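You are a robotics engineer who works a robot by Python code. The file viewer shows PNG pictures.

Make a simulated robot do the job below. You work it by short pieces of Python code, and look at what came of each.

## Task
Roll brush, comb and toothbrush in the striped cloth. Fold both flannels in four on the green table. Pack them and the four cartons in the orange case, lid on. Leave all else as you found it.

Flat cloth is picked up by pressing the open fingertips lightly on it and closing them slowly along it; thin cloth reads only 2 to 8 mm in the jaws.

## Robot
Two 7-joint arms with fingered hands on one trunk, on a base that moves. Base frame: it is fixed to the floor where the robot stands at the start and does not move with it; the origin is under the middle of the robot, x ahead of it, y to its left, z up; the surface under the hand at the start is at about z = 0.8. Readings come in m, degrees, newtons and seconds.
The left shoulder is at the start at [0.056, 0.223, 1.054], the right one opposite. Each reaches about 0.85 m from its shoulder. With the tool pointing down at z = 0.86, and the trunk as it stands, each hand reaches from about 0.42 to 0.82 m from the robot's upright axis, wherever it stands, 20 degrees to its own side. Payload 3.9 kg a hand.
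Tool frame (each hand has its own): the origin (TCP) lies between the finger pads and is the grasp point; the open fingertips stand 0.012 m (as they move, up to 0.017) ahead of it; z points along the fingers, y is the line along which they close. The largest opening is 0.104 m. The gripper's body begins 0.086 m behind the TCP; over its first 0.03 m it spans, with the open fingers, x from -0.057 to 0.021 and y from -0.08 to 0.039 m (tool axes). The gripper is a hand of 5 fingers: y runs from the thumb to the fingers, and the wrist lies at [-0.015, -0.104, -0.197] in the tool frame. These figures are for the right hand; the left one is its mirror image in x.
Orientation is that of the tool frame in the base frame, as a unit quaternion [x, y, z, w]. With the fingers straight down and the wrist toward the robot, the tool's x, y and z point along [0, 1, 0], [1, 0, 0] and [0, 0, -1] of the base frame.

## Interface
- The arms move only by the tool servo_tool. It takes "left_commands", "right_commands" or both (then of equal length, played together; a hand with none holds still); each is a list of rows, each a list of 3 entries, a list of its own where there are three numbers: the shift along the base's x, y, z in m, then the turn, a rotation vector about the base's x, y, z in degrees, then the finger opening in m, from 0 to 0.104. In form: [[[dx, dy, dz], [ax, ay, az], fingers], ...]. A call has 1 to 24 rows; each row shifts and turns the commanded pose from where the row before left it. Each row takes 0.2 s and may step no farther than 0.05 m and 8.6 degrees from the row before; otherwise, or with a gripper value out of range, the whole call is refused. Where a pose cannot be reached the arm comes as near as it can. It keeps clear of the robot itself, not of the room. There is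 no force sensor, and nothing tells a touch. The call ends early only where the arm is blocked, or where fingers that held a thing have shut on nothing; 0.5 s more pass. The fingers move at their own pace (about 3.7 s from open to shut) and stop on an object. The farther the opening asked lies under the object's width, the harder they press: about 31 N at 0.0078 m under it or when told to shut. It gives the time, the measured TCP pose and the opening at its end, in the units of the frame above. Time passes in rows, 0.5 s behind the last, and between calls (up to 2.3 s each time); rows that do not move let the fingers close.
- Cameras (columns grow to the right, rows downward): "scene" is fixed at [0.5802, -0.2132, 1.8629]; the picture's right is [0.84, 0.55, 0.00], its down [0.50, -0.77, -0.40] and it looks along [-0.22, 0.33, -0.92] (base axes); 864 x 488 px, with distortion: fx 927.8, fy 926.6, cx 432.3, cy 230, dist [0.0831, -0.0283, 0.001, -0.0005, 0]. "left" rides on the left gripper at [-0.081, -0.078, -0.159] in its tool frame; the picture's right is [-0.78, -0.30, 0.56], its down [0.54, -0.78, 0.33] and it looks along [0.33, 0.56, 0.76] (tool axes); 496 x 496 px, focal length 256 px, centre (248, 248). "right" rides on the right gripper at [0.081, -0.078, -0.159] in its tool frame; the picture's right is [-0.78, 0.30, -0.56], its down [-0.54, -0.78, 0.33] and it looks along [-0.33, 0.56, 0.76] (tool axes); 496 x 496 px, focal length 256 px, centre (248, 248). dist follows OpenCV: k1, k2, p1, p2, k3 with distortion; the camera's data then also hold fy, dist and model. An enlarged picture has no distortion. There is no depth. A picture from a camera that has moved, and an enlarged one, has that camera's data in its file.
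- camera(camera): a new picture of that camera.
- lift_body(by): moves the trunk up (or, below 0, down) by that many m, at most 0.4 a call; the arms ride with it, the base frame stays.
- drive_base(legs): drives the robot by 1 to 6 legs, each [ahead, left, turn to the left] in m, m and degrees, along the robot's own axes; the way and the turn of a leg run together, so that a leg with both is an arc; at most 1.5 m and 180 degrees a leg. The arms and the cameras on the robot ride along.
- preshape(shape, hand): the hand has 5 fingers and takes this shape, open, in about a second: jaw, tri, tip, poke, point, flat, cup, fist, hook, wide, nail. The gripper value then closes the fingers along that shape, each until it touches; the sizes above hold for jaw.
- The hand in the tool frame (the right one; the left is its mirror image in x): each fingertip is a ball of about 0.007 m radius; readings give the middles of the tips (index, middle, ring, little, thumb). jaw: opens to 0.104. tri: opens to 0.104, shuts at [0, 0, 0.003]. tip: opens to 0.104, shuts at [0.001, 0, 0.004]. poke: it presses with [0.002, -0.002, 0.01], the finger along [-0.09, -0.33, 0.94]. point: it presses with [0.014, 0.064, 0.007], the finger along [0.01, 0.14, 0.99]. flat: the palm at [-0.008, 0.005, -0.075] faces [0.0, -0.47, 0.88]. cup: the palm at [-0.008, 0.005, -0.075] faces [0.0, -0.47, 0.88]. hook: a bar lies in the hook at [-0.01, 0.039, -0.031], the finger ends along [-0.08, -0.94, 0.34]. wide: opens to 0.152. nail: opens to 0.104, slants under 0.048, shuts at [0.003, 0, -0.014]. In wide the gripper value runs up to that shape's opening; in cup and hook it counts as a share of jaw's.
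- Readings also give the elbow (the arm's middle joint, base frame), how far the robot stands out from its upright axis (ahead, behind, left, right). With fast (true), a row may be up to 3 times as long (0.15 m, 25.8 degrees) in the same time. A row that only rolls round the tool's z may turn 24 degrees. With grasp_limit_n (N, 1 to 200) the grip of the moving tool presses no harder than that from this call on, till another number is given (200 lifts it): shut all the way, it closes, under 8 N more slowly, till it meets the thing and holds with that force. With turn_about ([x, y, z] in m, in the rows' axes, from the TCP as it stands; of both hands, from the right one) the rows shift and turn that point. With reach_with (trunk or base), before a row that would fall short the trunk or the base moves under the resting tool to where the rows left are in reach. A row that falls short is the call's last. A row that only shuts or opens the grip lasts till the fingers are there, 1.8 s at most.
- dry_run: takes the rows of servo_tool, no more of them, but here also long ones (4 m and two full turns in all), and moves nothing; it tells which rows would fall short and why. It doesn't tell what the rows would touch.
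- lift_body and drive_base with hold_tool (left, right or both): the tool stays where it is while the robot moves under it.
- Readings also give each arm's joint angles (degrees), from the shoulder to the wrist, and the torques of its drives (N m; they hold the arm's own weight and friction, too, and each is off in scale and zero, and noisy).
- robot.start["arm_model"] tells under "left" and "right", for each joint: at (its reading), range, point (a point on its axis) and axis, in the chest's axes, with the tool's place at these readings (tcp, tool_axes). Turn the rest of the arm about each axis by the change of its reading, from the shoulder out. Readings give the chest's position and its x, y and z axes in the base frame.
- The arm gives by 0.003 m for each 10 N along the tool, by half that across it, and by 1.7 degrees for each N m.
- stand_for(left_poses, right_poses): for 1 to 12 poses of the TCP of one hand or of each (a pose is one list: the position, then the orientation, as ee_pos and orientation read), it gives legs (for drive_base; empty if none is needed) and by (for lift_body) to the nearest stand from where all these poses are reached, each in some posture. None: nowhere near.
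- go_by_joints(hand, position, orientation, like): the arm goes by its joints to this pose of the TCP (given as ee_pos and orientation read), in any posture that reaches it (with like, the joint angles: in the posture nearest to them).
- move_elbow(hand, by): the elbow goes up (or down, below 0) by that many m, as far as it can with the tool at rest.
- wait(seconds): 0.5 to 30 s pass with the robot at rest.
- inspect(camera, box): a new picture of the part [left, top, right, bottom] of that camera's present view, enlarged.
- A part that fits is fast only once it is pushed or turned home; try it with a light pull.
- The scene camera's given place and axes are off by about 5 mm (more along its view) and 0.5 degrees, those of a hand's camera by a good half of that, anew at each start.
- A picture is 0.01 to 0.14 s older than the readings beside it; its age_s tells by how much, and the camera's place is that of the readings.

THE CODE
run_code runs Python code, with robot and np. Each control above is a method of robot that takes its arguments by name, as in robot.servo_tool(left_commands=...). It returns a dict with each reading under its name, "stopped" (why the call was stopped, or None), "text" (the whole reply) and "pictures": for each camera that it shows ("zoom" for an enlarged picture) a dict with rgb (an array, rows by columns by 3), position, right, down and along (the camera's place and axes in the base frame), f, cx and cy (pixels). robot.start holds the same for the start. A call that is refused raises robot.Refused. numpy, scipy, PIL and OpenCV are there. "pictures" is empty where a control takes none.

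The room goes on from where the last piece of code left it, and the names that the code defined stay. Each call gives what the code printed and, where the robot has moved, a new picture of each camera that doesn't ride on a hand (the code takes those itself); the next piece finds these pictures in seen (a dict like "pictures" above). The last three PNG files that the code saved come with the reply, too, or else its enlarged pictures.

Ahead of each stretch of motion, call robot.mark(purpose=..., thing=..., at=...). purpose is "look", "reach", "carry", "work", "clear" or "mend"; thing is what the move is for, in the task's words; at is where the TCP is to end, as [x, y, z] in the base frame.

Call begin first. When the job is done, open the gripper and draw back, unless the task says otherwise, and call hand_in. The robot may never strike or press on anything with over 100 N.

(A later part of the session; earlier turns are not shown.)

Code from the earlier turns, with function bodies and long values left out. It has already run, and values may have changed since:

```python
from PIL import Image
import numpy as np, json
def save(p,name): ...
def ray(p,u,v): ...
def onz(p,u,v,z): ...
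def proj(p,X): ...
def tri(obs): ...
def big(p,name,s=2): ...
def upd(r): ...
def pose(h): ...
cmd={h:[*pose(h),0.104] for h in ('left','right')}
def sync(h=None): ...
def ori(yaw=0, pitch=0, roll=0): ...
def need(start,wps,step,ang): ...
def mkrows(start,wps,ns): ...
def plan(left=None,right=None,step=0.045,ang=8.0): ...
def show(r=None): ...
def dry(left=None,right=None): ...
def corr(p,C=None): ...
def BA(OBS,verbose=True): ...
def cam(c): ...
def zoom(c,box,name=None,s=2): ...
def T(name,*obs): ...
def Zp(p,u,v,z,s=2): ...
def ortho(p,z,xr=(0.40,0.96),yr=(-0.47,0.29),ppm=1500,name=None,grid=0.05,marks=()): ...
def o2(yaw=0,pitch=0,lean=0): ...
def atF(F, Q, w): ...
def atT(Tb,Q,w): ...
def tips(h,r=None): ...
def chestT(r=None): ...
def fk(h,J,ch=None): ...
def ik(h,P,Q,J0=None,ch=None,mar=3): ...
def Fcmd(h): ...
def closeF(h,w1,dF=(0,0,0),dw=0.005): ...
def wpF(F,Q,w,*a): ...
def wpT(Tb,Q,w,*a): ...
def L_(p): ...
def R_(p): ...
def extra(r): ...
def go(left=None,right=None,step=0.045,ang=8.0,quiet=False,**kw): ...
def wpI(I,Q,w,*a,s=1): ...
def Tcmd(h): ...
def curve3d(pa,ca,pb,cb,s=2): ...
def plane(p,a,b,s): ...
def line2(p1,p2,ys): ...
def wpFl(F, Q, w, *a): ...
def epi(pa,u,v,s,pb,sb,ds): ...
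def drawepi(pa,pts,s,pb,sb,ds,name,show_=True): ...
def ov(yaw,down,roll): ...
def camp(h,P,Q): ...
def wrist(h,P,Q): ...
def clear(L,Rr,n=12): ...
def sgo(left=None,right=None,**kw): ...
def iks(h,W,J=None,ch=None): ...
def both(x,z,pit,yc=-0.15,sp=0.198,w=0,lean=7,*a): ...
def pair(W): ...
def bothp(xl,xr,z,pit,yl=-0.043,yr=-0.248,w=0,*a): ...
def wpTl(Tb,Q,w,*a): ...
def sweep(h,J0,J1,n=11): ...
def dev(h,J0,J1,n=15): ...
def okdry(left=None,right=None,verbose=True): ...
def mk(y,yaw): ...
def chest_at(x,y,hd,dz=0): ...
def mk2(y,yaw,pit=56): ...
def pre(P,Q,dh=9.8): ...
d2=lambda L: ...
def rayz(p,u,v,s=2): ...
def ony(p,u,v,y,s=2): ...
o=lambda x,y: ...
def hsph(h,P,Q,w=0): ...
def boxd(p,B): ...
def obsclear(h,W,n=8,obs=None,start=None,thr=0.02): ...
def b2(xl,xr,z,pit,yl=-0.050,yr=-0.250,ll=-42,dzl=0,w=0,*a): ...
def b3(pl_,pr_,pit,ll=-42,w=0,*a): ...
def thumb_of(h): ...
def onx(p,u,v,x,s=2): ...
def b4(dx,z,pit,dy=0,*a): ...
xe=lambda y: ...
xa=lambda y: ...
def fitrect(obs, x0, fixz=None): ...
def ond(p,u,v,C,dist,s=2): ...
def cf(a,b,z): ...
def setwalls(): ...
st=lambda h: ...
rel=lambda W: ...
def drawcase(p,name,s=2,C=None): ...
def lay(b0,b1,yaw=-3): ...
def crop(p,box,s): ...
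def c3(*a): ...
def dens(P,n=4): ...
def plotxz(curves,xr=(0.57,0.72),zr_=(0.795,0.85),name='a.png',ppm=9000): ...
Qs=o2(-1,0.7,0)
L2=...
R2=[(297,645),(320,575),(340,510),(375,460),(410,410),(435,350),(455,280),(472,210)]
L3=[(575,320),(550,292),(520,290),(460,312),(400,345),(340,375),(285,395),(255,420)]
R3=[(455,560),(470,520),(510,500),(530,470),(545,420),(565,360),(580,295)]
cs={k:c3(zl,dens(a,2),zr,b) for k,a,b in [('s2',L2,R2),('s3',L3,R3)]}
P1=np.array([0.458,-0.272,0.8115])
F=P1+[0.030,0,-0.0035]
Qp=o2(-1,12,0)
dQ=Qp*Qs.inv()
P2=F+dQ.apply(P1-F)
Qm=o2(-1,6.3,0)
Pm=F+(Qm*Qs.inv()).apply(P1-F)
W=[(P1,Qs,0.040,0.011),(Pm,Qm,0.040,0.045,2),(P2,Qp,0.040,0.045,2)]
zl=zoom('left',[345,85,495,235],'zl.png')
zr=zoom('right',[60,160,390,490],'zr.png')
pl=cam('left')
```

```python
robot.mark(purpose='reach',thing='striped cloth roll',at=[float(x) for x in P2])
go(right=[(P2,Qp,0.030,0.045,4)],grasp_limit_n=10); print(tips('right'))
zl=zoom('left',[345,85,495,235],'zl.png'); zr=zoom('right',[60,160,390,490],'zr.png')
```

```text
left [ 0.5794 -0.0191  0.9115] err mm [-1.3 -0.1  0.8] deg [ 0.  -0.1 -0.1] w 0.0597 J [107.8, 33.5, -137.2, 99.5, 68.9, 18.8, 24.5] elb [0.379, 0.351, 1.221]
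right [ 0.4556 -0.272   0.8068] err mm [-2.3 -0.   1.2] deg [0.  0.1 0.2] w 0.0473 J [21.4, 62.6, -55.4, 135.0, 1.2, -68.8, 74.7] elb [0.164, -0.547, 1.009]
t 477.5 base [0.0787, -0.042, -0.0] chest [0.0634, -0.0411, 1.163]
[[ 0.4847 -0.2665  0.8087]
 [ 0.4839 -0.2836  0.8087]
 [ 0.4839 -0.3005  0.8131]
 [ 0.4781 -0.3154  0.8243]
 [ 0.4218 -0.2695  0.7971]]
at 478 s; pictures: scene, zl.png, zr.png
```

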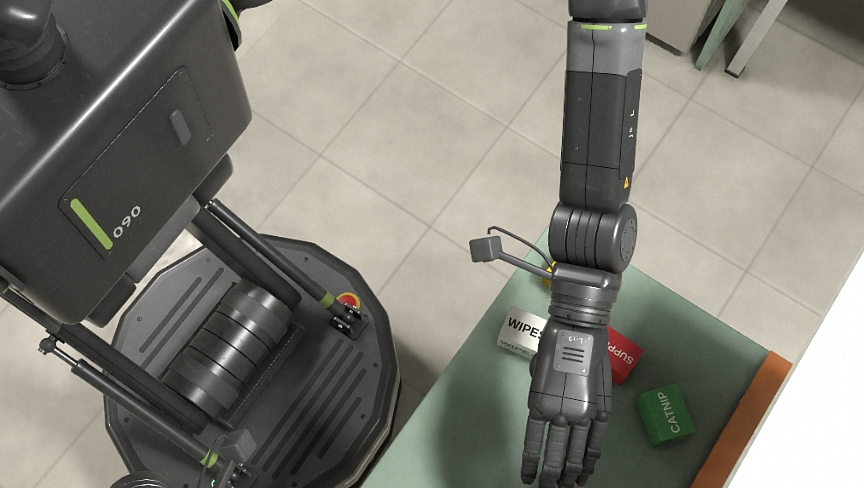

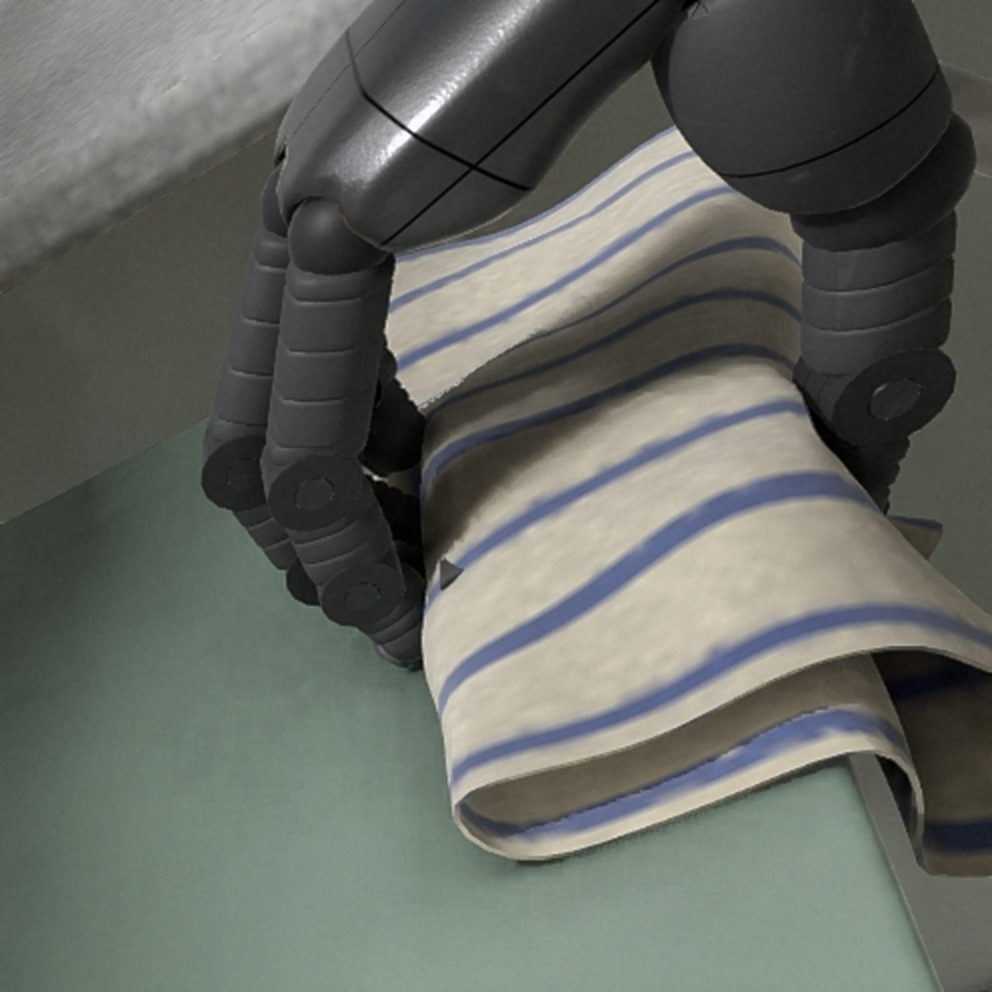

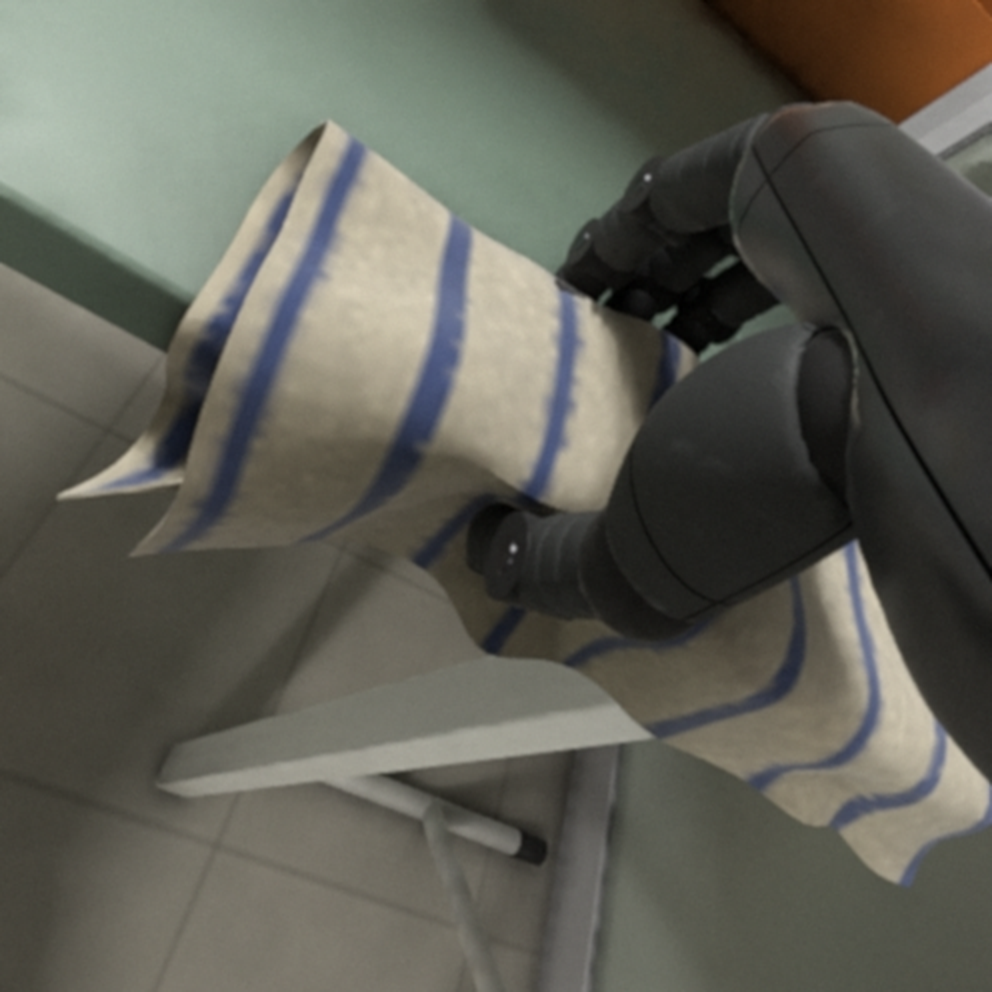

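```python
zl2=zoom('left',[390,140,450,200],'zl2.png'); zr2=zoom('right',[200,210,310,320],'zr2.png')
T('poke',(zl,441,560,2),(zr,558,284,2))
L2=[(870,503),(830,484),(780,487),(720,508),(660,550),(590,595),(520,638),(465,672),(445,700)]
R2=[(355,515),(385,480),(410,440),(432,395),(447,340),(455,280),(460,220)]
L3=[(805,408),(770,410),(700,432),(620,467),(540,510),(480,548)]
R3=[(535,497),(552,460),(562,410),(568,350),(570,295)]
L1=[(990,640),(930,620),(870,613),(810,622),(740,655),(670,700),(590,735),(520,752),(465,768)]
R1=[(175,548),(215,505),(240,440),(262,370),(290,305),(318,245),(340,190),(357,143)]
cs={k:c3(zl,dens(a,2),zr,b) for k,a,b in [('s1',L1,R1),('s2',L2,R2),('s3',L3,R3)]}
plotxz(cs,xr=(0.39,0.53),zr_=(0.78,0.85),ppm=8000)
```

```text
poke [ 0.4751 -0.2577  0.825 ] [[6.0, 3.0], [4.1, -2.7]]
at 478 s; pictures: zl2.png, zr2.png, a.png
```

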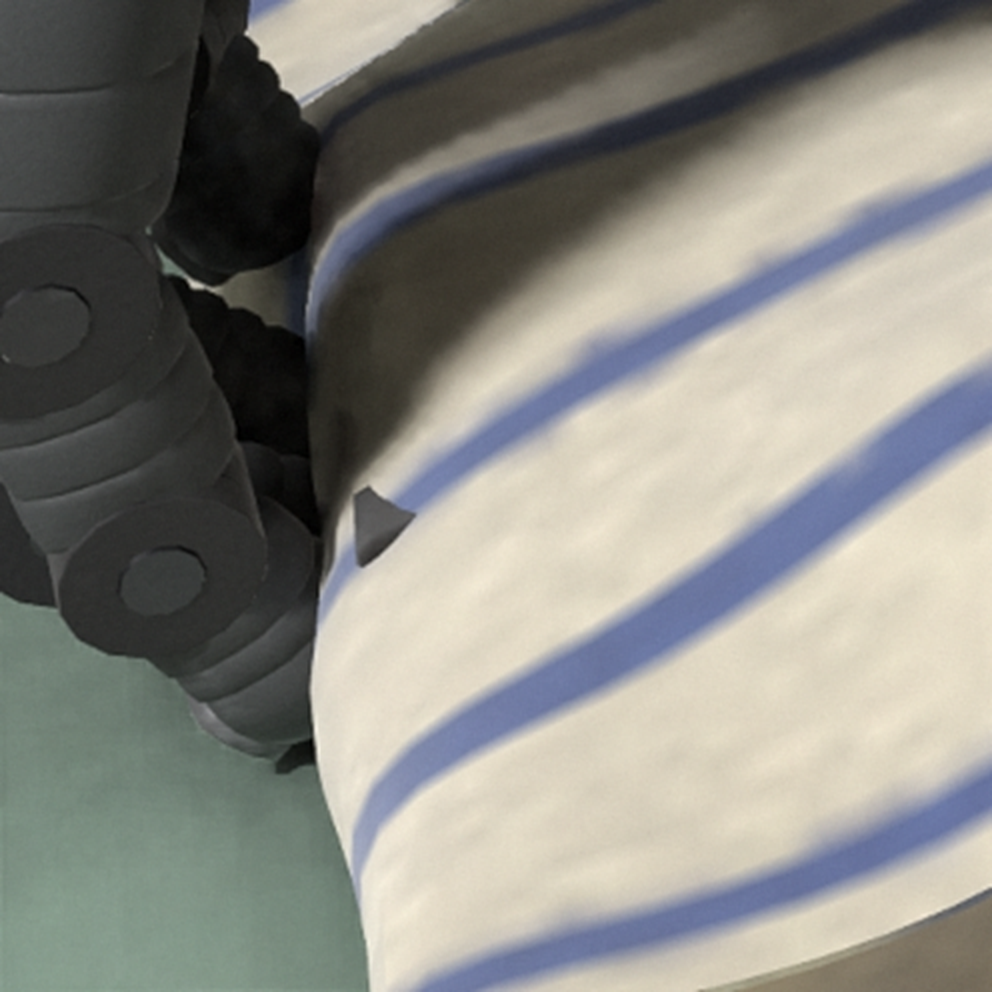

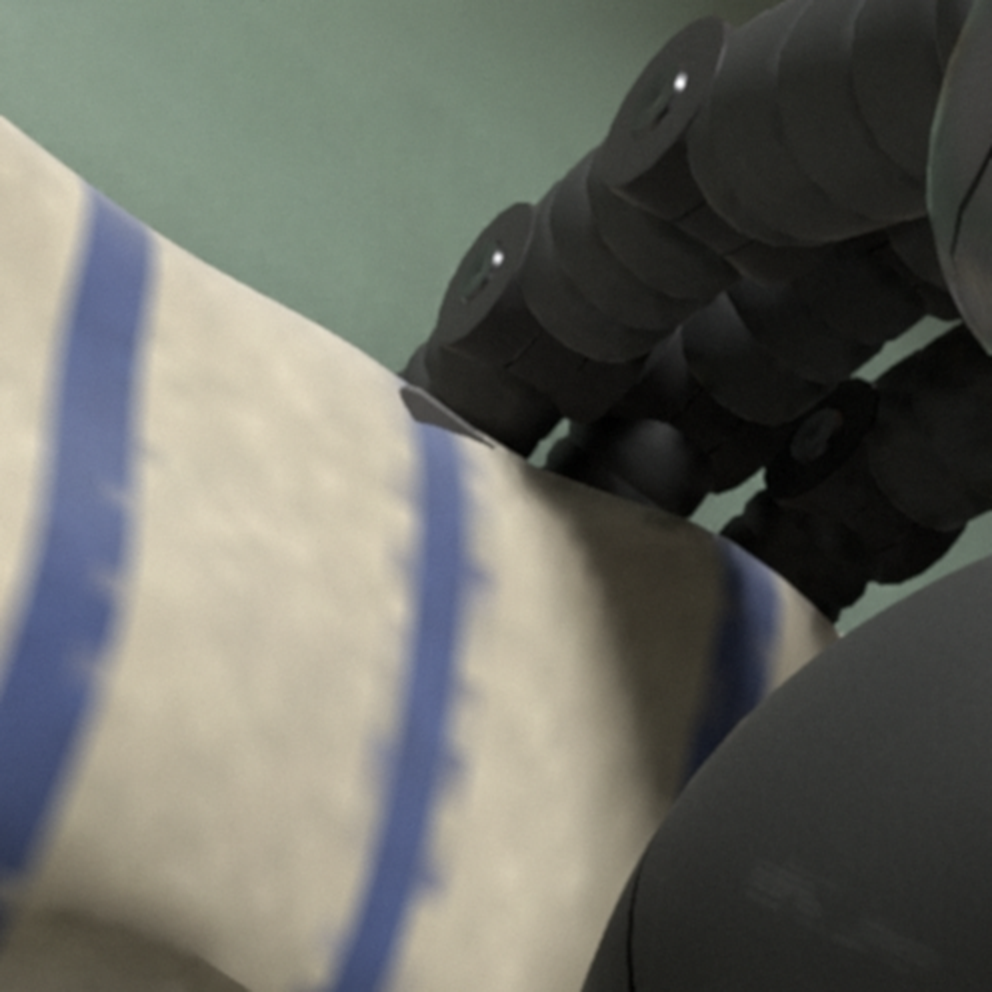

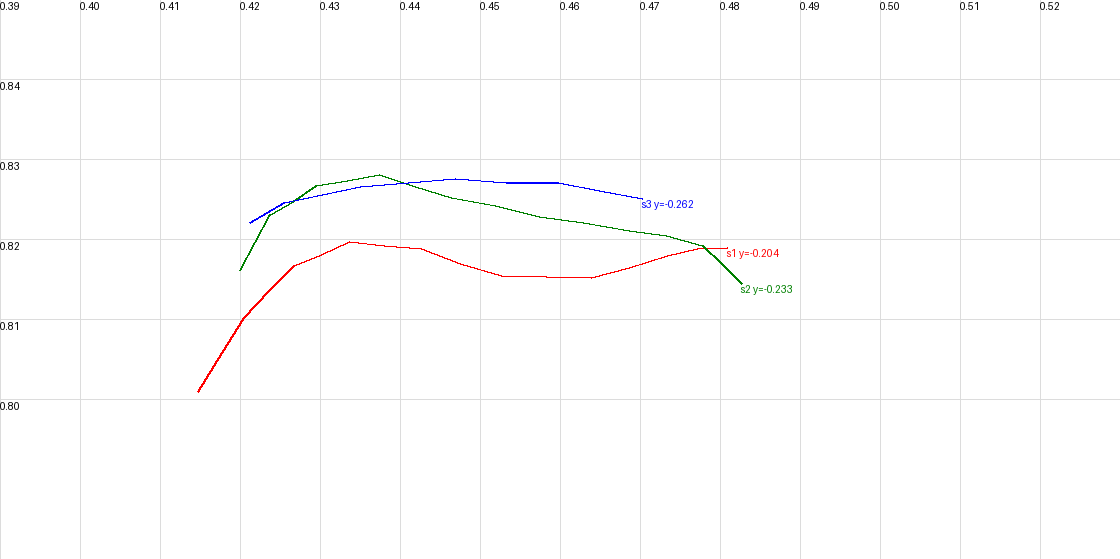

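```python
W=[(P2+[0,0,0.007],Qp,0.030,0.004),(P2+[0.002,0,0.015],Qp,0.030,0.005),(P2+[0.015,0,0.022],Qp,0.030,0.008),(P2+[0.045,0,0.032],Qp,0.030,0.012)]
robot.mark(purpose='carry',thing='striped cloth roll',at=[float(x) for x in W[-1][0]])
sgo(right=W); print(tips('right'))
zl=zoom('left',[335,75,495,235],'zl.png'); zr=zoom('right',[60,160,390,490],'zr.png')
```

```text
left [ 0.58   -0.0191  0.9111] err mm [-0.7 -0.1  0.4] deg [ 0.  -0.1 -0.1] w 0.0597 J [107.8, 33.5, -137.2, 99.5, 68.9, 18.8, 24.5] elb [0.379, 0.351, 1.221]
right [ 0.5019 -0.2721  0.8383] err mm [-1.  -0.1  0.7] deg [0.  0.1 0.2] w 0.0279 J [29.5, 59.5, -52.0, 131.2, 11.7, -70.6, 67.8] elb [0.193, -0.539, 1.007]
t 480.1 base [0.0787, -0.042, 0.1] chest [0.0642, -0.0412, 1.163]
[[ 0.5203 -0.2664  0.8378]
 [ 0.5212 -0.2829  0.8382]
 [ 0.5281 -0.3009  0.8439]
 [ 0.5135 -0.3161  0.8531]
 [ 0.479  -0.2704  0.8296]]
at 481 s; pictures: scene, zl.png, zr.png
```

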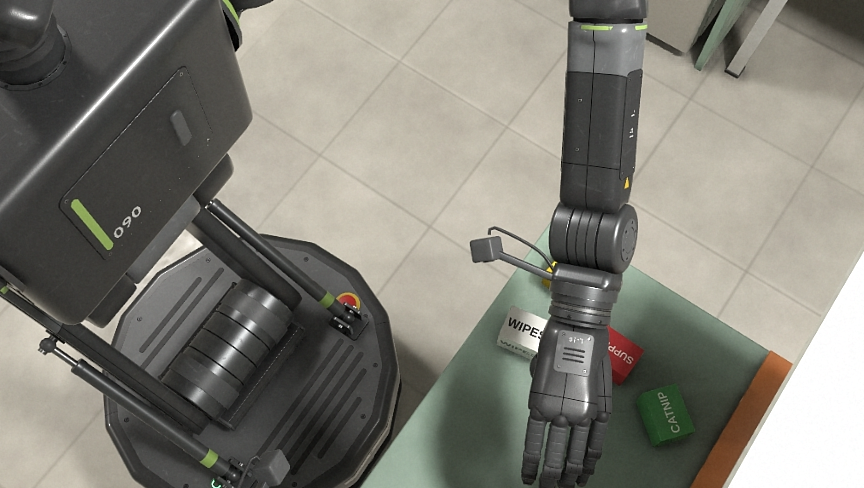

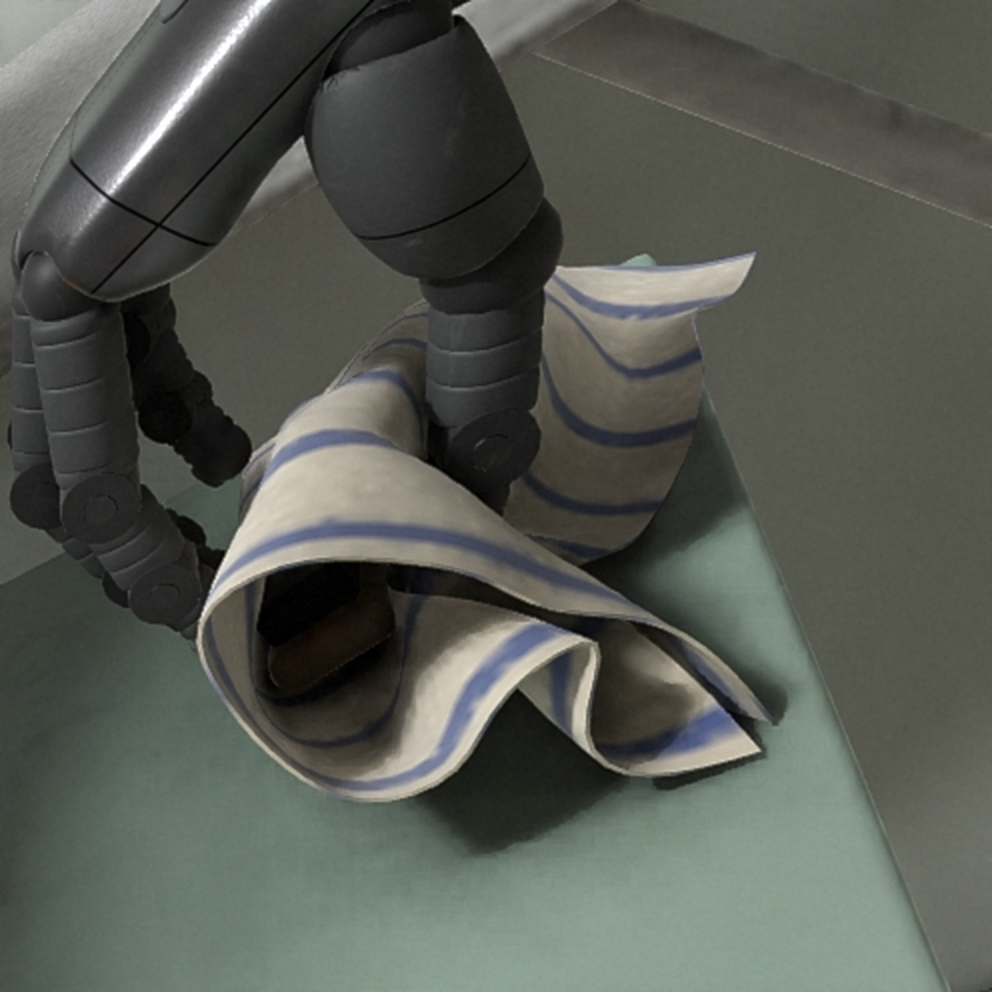

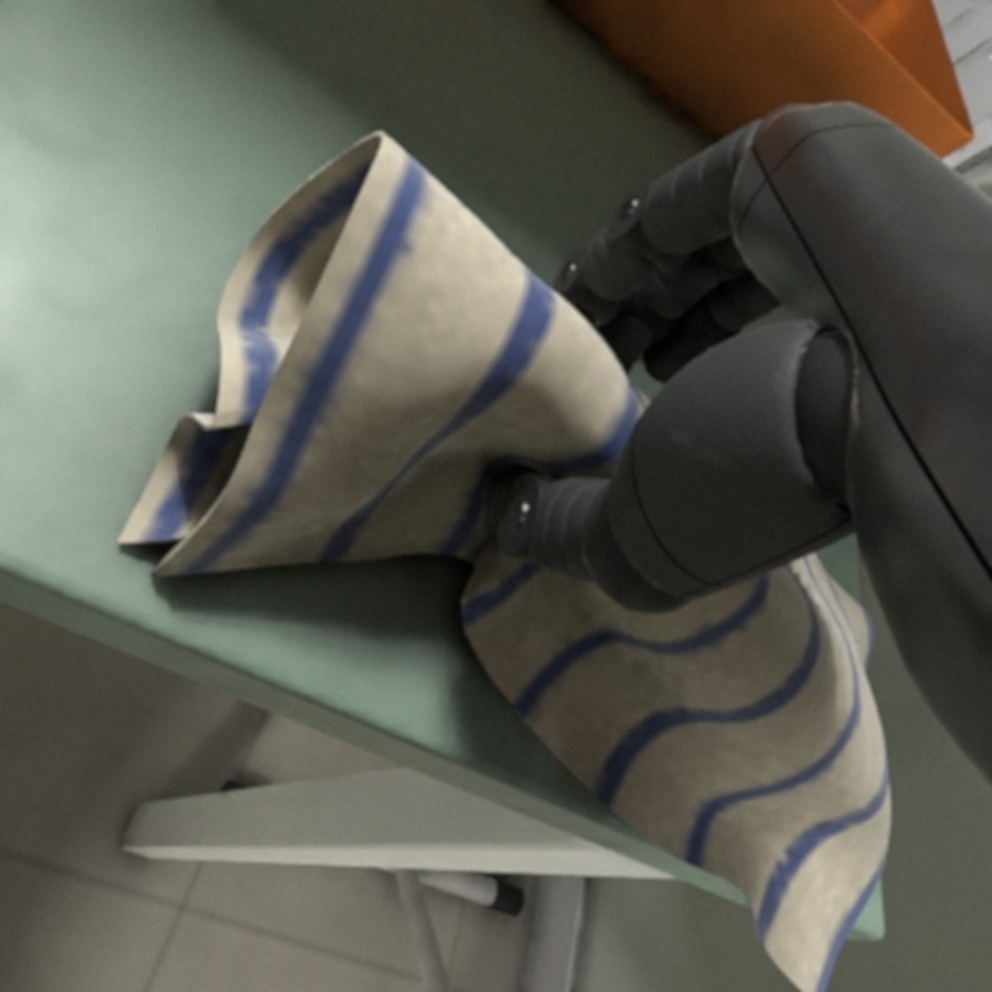

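```python
zl2=zoom('left',[362,140,422,200],'zl2.png')
im=(np.clip((zl2['rgb']/255.)**0.45,0,1)*255).astype(np.uint8); Image.fromarray(im).resize((992,992),Image.LANCZOS).save('zl2.png')
pr=cam('right'); big(pr,'r.png')
zr2=zoom('right',[180,300,375,495],'zr2.png')
```

```text
at 481 s; pictures: zl2.png, r.png, zr2.png
```

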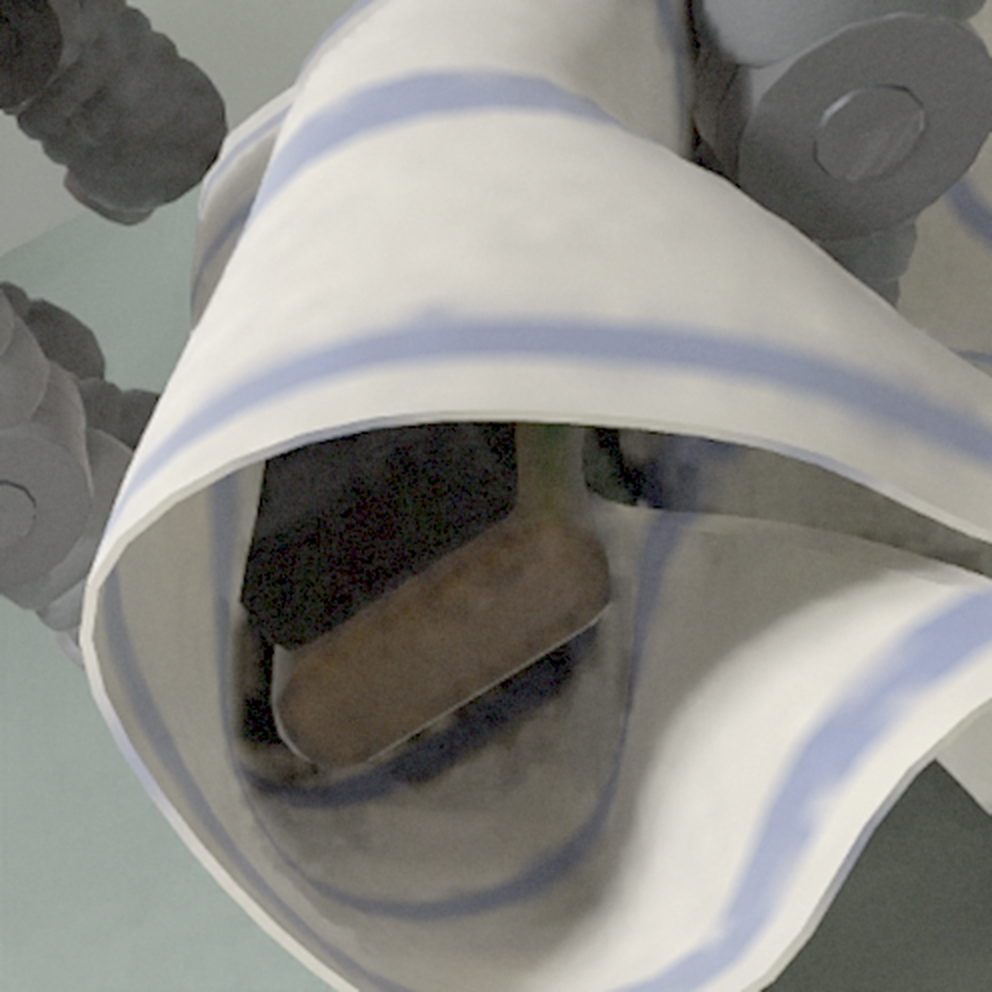

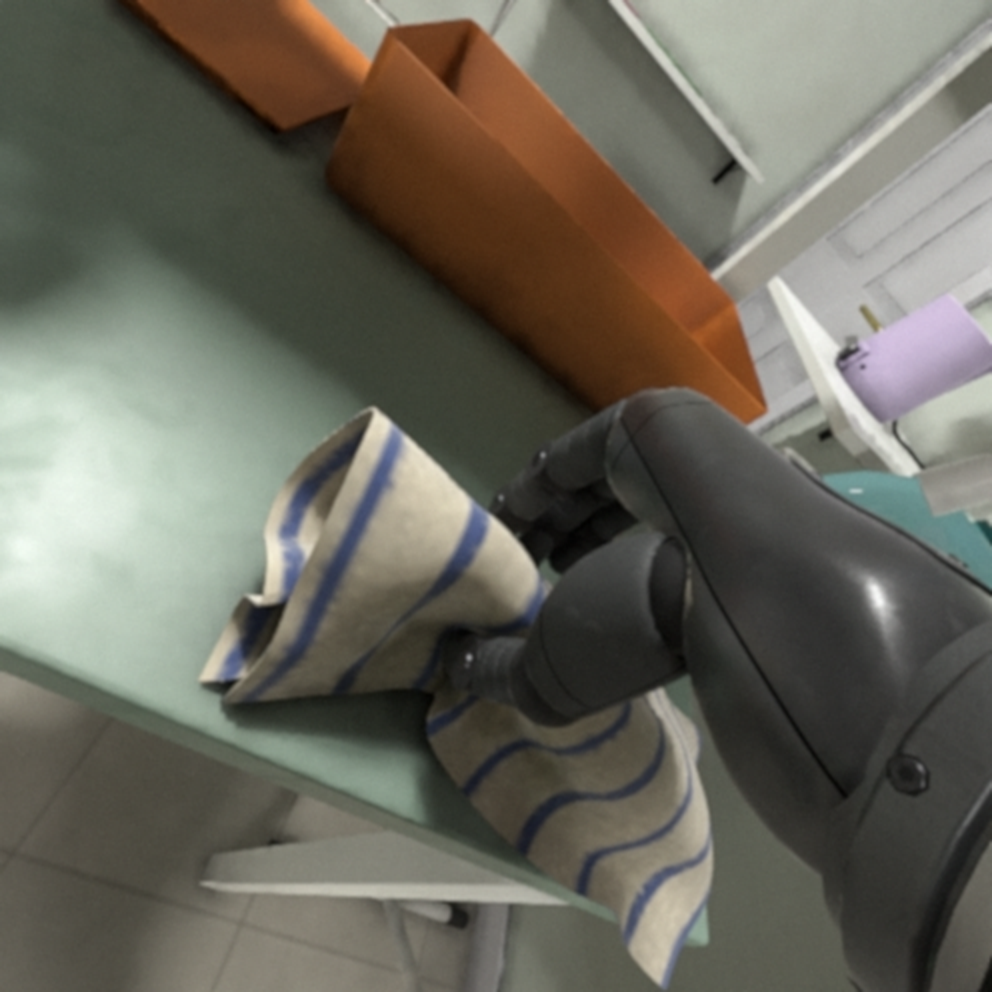

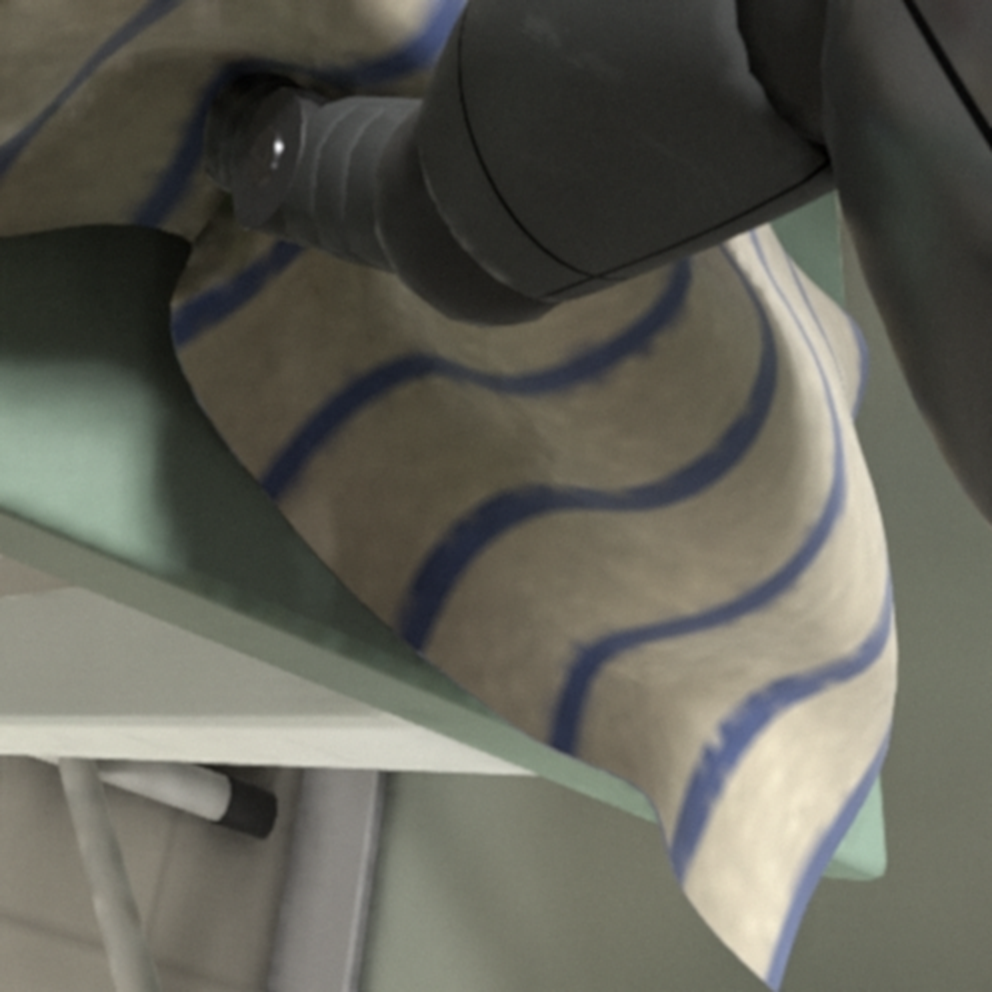

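```python
Pc=cmd['right'][0].copy()
W=[(Pc,Qp,0.021,0.045,3),(Pc+[0.03,0,0.045],Qp,0.021,0.012)]
robot.mark(purpose='carry',thing='striped cloth roll',at=[float(x) for x in W[-1][0]])
sgo(right=W,grasp_limit_n=10); print(tips('right'))
zl=zoom('left',[300,55,460,215],'zl.png'); pr=cam('right'); big(pr,'r.png')
```

```text
left [ 0.5801 -0.0191  0.911 ] err mm [-0.6 -0.1  0.3] deg [ 0.  -0.1 -0.1] w 0.0597 J [107.8, 33.5, -137.2, 99.5, 68.9, 18.9, 24.4] elb [0.379, 0.351, 1.221]
right [ 0.5318 -0.2723  0.8837] err mm [-1.1 -0.3  1.1] deg [0.  0.1 0.2] w 0.0239 J [38.2, 58.0, -49.9, 129.6, 21.2, -74.5, 62.9] elb [0.22, -0.534, 1.018]
t 482.7 base [0.0787, -0.042, 0.1] chest [0.0643, -0.0412, 1.1632]
[[ 0.5491 -0.2662  0.8834]
 [ 0.5497 -0.2832  0.884 ]
 [ 0.558  -0.3011  0.8893]
 [ 0.5418 -0.3158  0.8972]
 [ 0.5094 -0.271   0.8758]]
at 484 s; pictures: scene, zl.png, r.png
```

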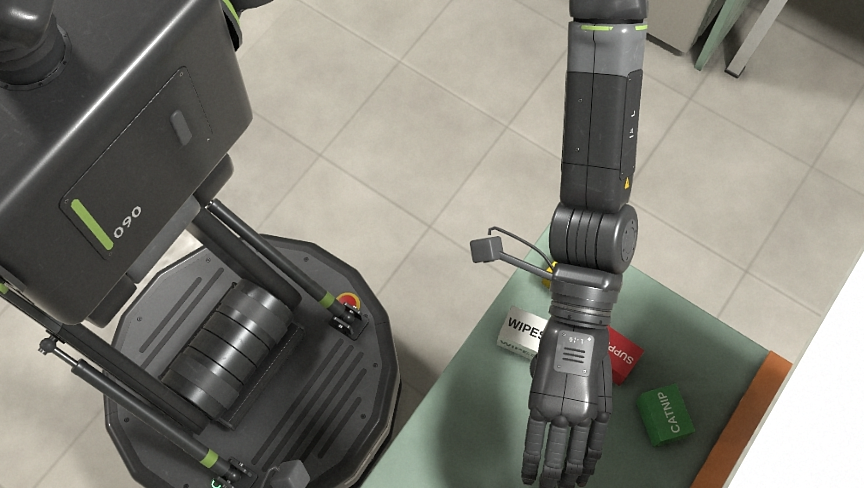

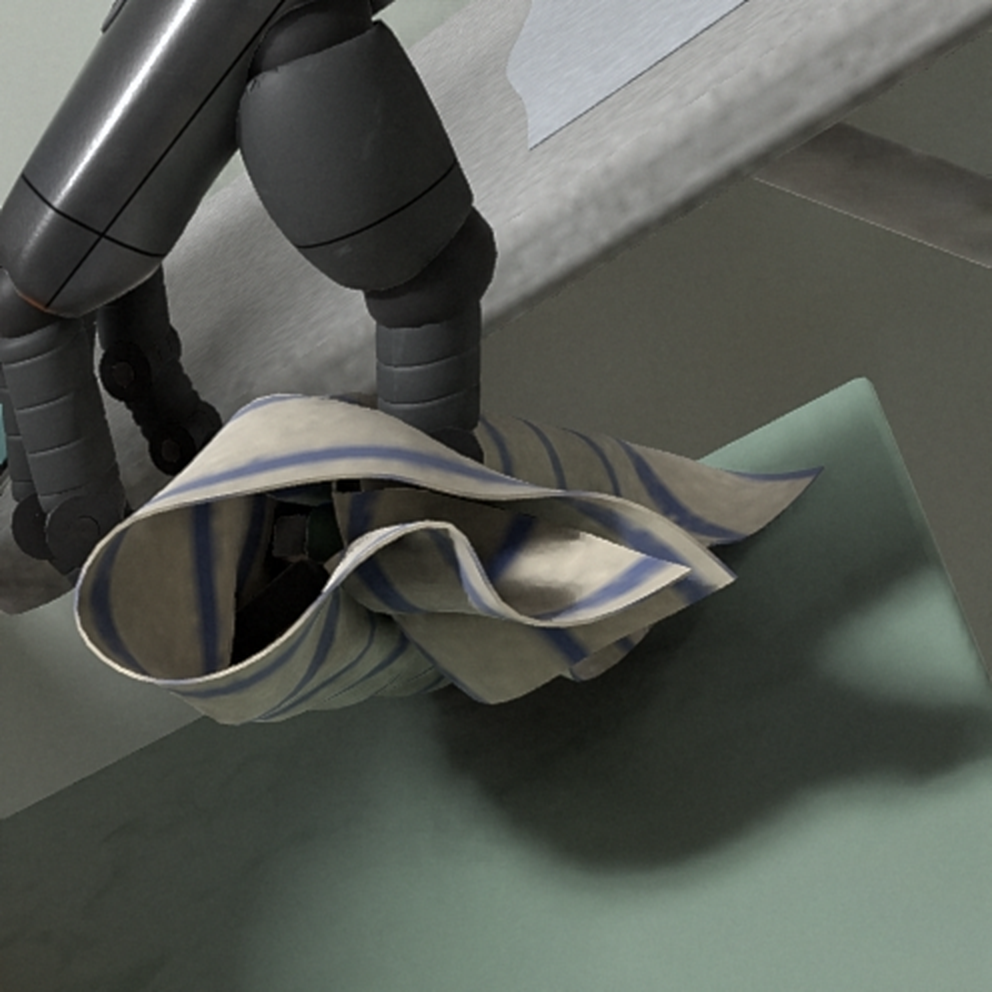

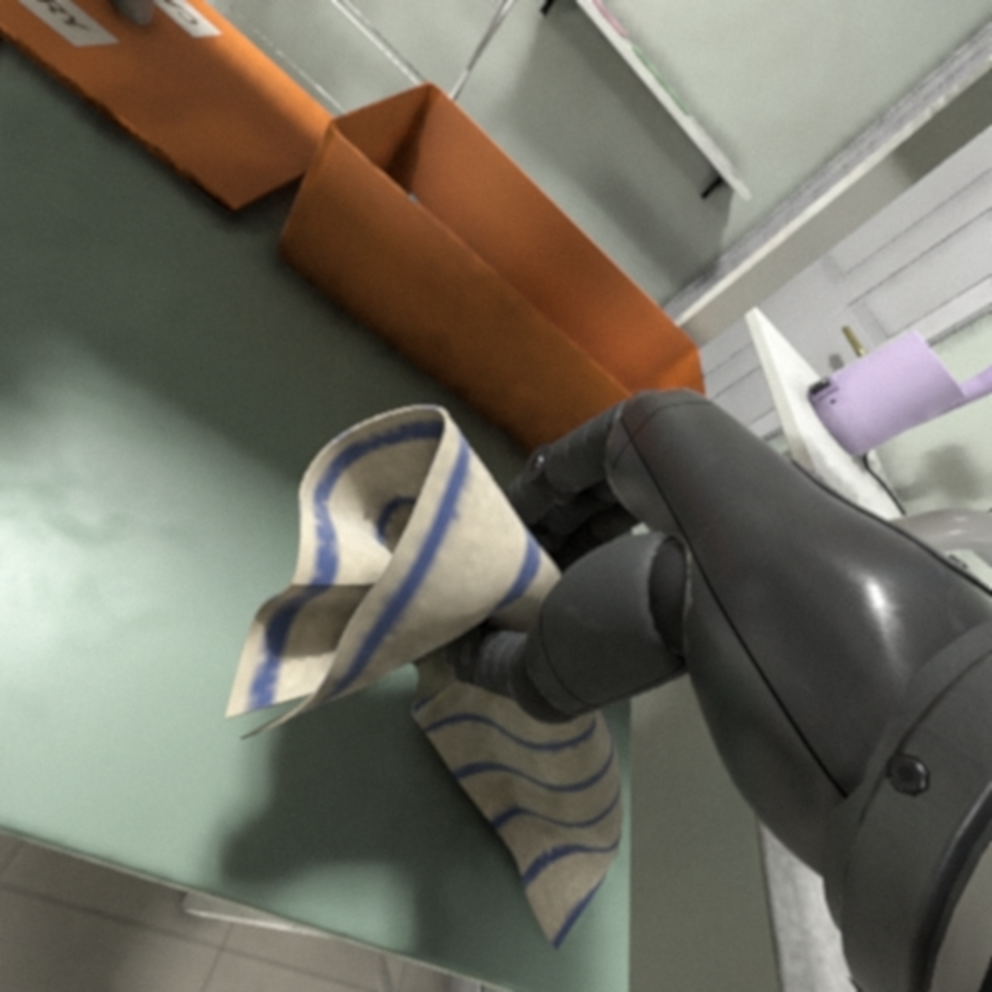

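```python
def gam(p,name,g=0.5,s=992):
    im=(np.clip((p['rgb']/255.)**g,0,1)*255).astype(np.uint8); Image.fromarray(im).resize((s,s),Image.LANCZOS).save(name)
zl2=zoom('left',[330,115,400,185],None); gam(zl2,'zl2.png')
zl3=zoom('left',[365,112,440,187],None); gam(zl3,'zl3.png',0.6)
zr2=zoom('right',[190,320,340,470],None); gam(zr2,'zr2.png',0.7)
T('right corner',(zl,824,467,2),(pr,555,946,2))
T('outer left corner',(zl,737,579,2),(pr,241,738,2))
T('inner left corner',(zl,690,571,2),(pr,226,717,2))
```

```text
right corner [ 0.4427 -0.3882  0.8051] [[-2.9, 1.0], [-0.4, 1.7]]
outer left corner [ 0.4603 -0.2185  0.8677] [[-1.0, 0.3], [-0.3, 0.5]]
inner left corner [ 0.4634 -0.2118  0.8754] [[5.6, -1.4], [2.0, -3.2]]
at 489 s; pictures: zl2.png, zl3.png, zr2.png
```

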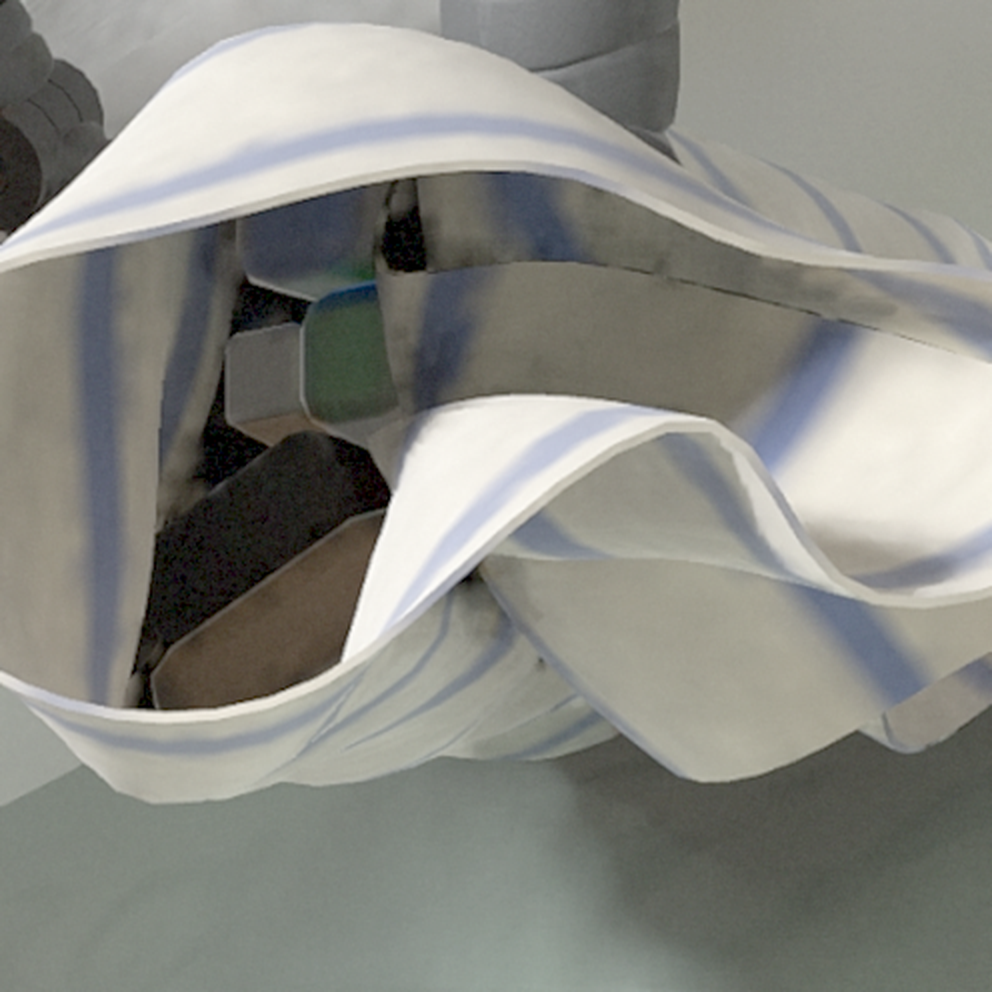

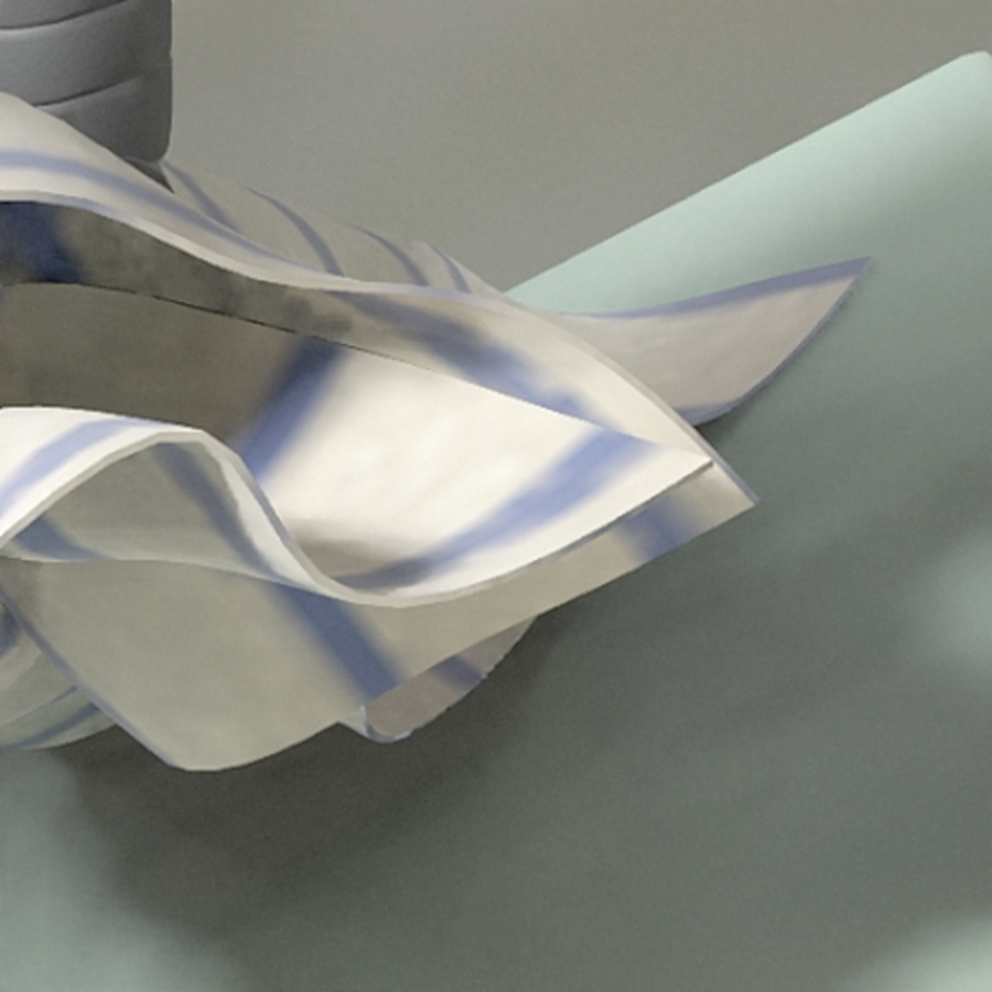

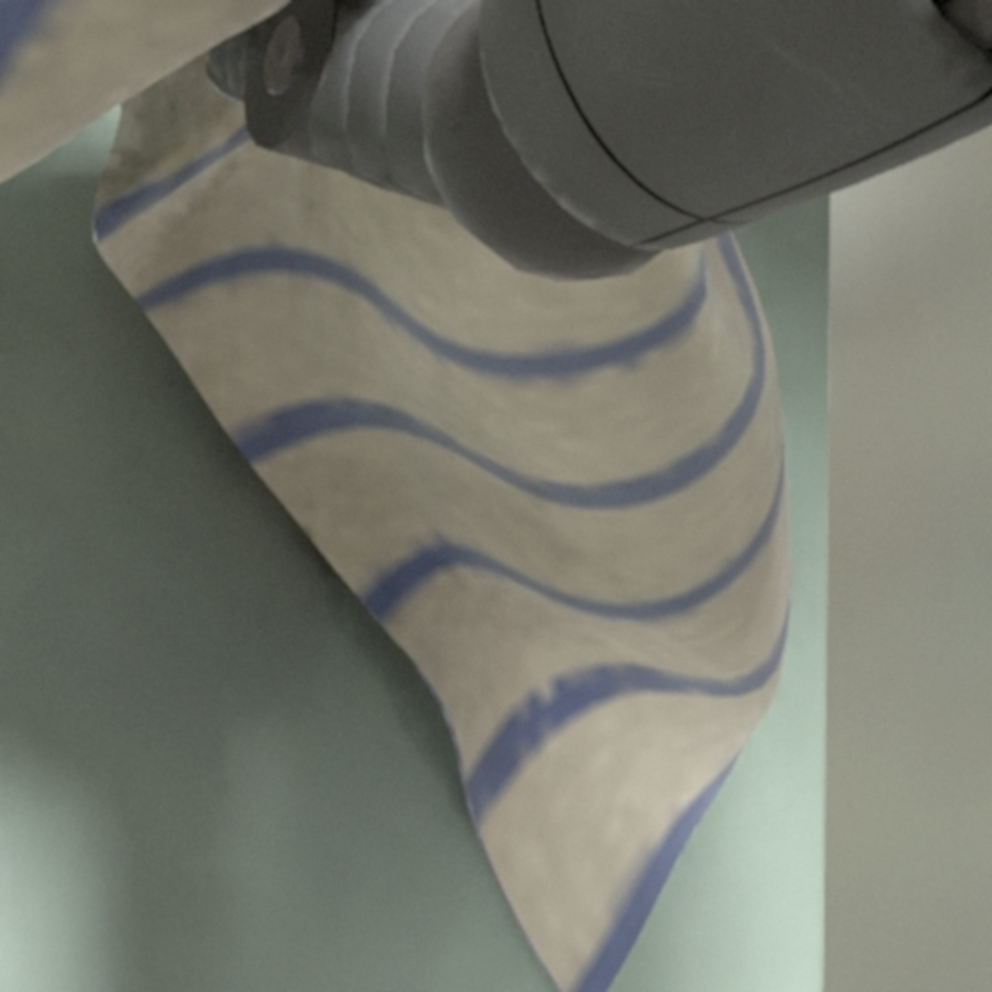

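```python
zl=zoom('left',[305,100,435,200+30],'zl.png'); zr=zoom('right',[100,190,290,380],'zr.png')
r=upd(robot.wait(seconds=0.5)); show(); print(tips('right'))
```

```text
left [ 0.5801 -0.0191  0.911 ] err mm [-0.6 -0.1  0.3] deg [ 0.  -0.1 -0.1] w 0.0597 J [107.8, 33.5, -137.2, 99.5, 68.9, 18.9, 24.4] elb [0.379, 0.351, 1.221]
right [ 0.5316 -0.2723  0.8835] err mm [-1.3 -0.3  0.9] deg [0.  0.1 0.2] w 0.0201 J [38.2, 58.0, -50.0, 129.7, 21.2, -74.5, 62.9] elb [0.219, -0.534, 1.018]
t 490.1 base [0.0787, -0.042, 0.1] chest [0.0643, -0.0412, 1.1632]
[[ 0.5481 -0.2671  0.8819]
 [ 0.548  -0.2835  0.8822]
 [ 0.5571 -0.3004  0.8894]
 [ 0.5388 -0.3157  0.8974]
 [ 0.5085 -0.2713  0.874 ]]
at 490 s; pictures: scene, zl.png, zr.png
```

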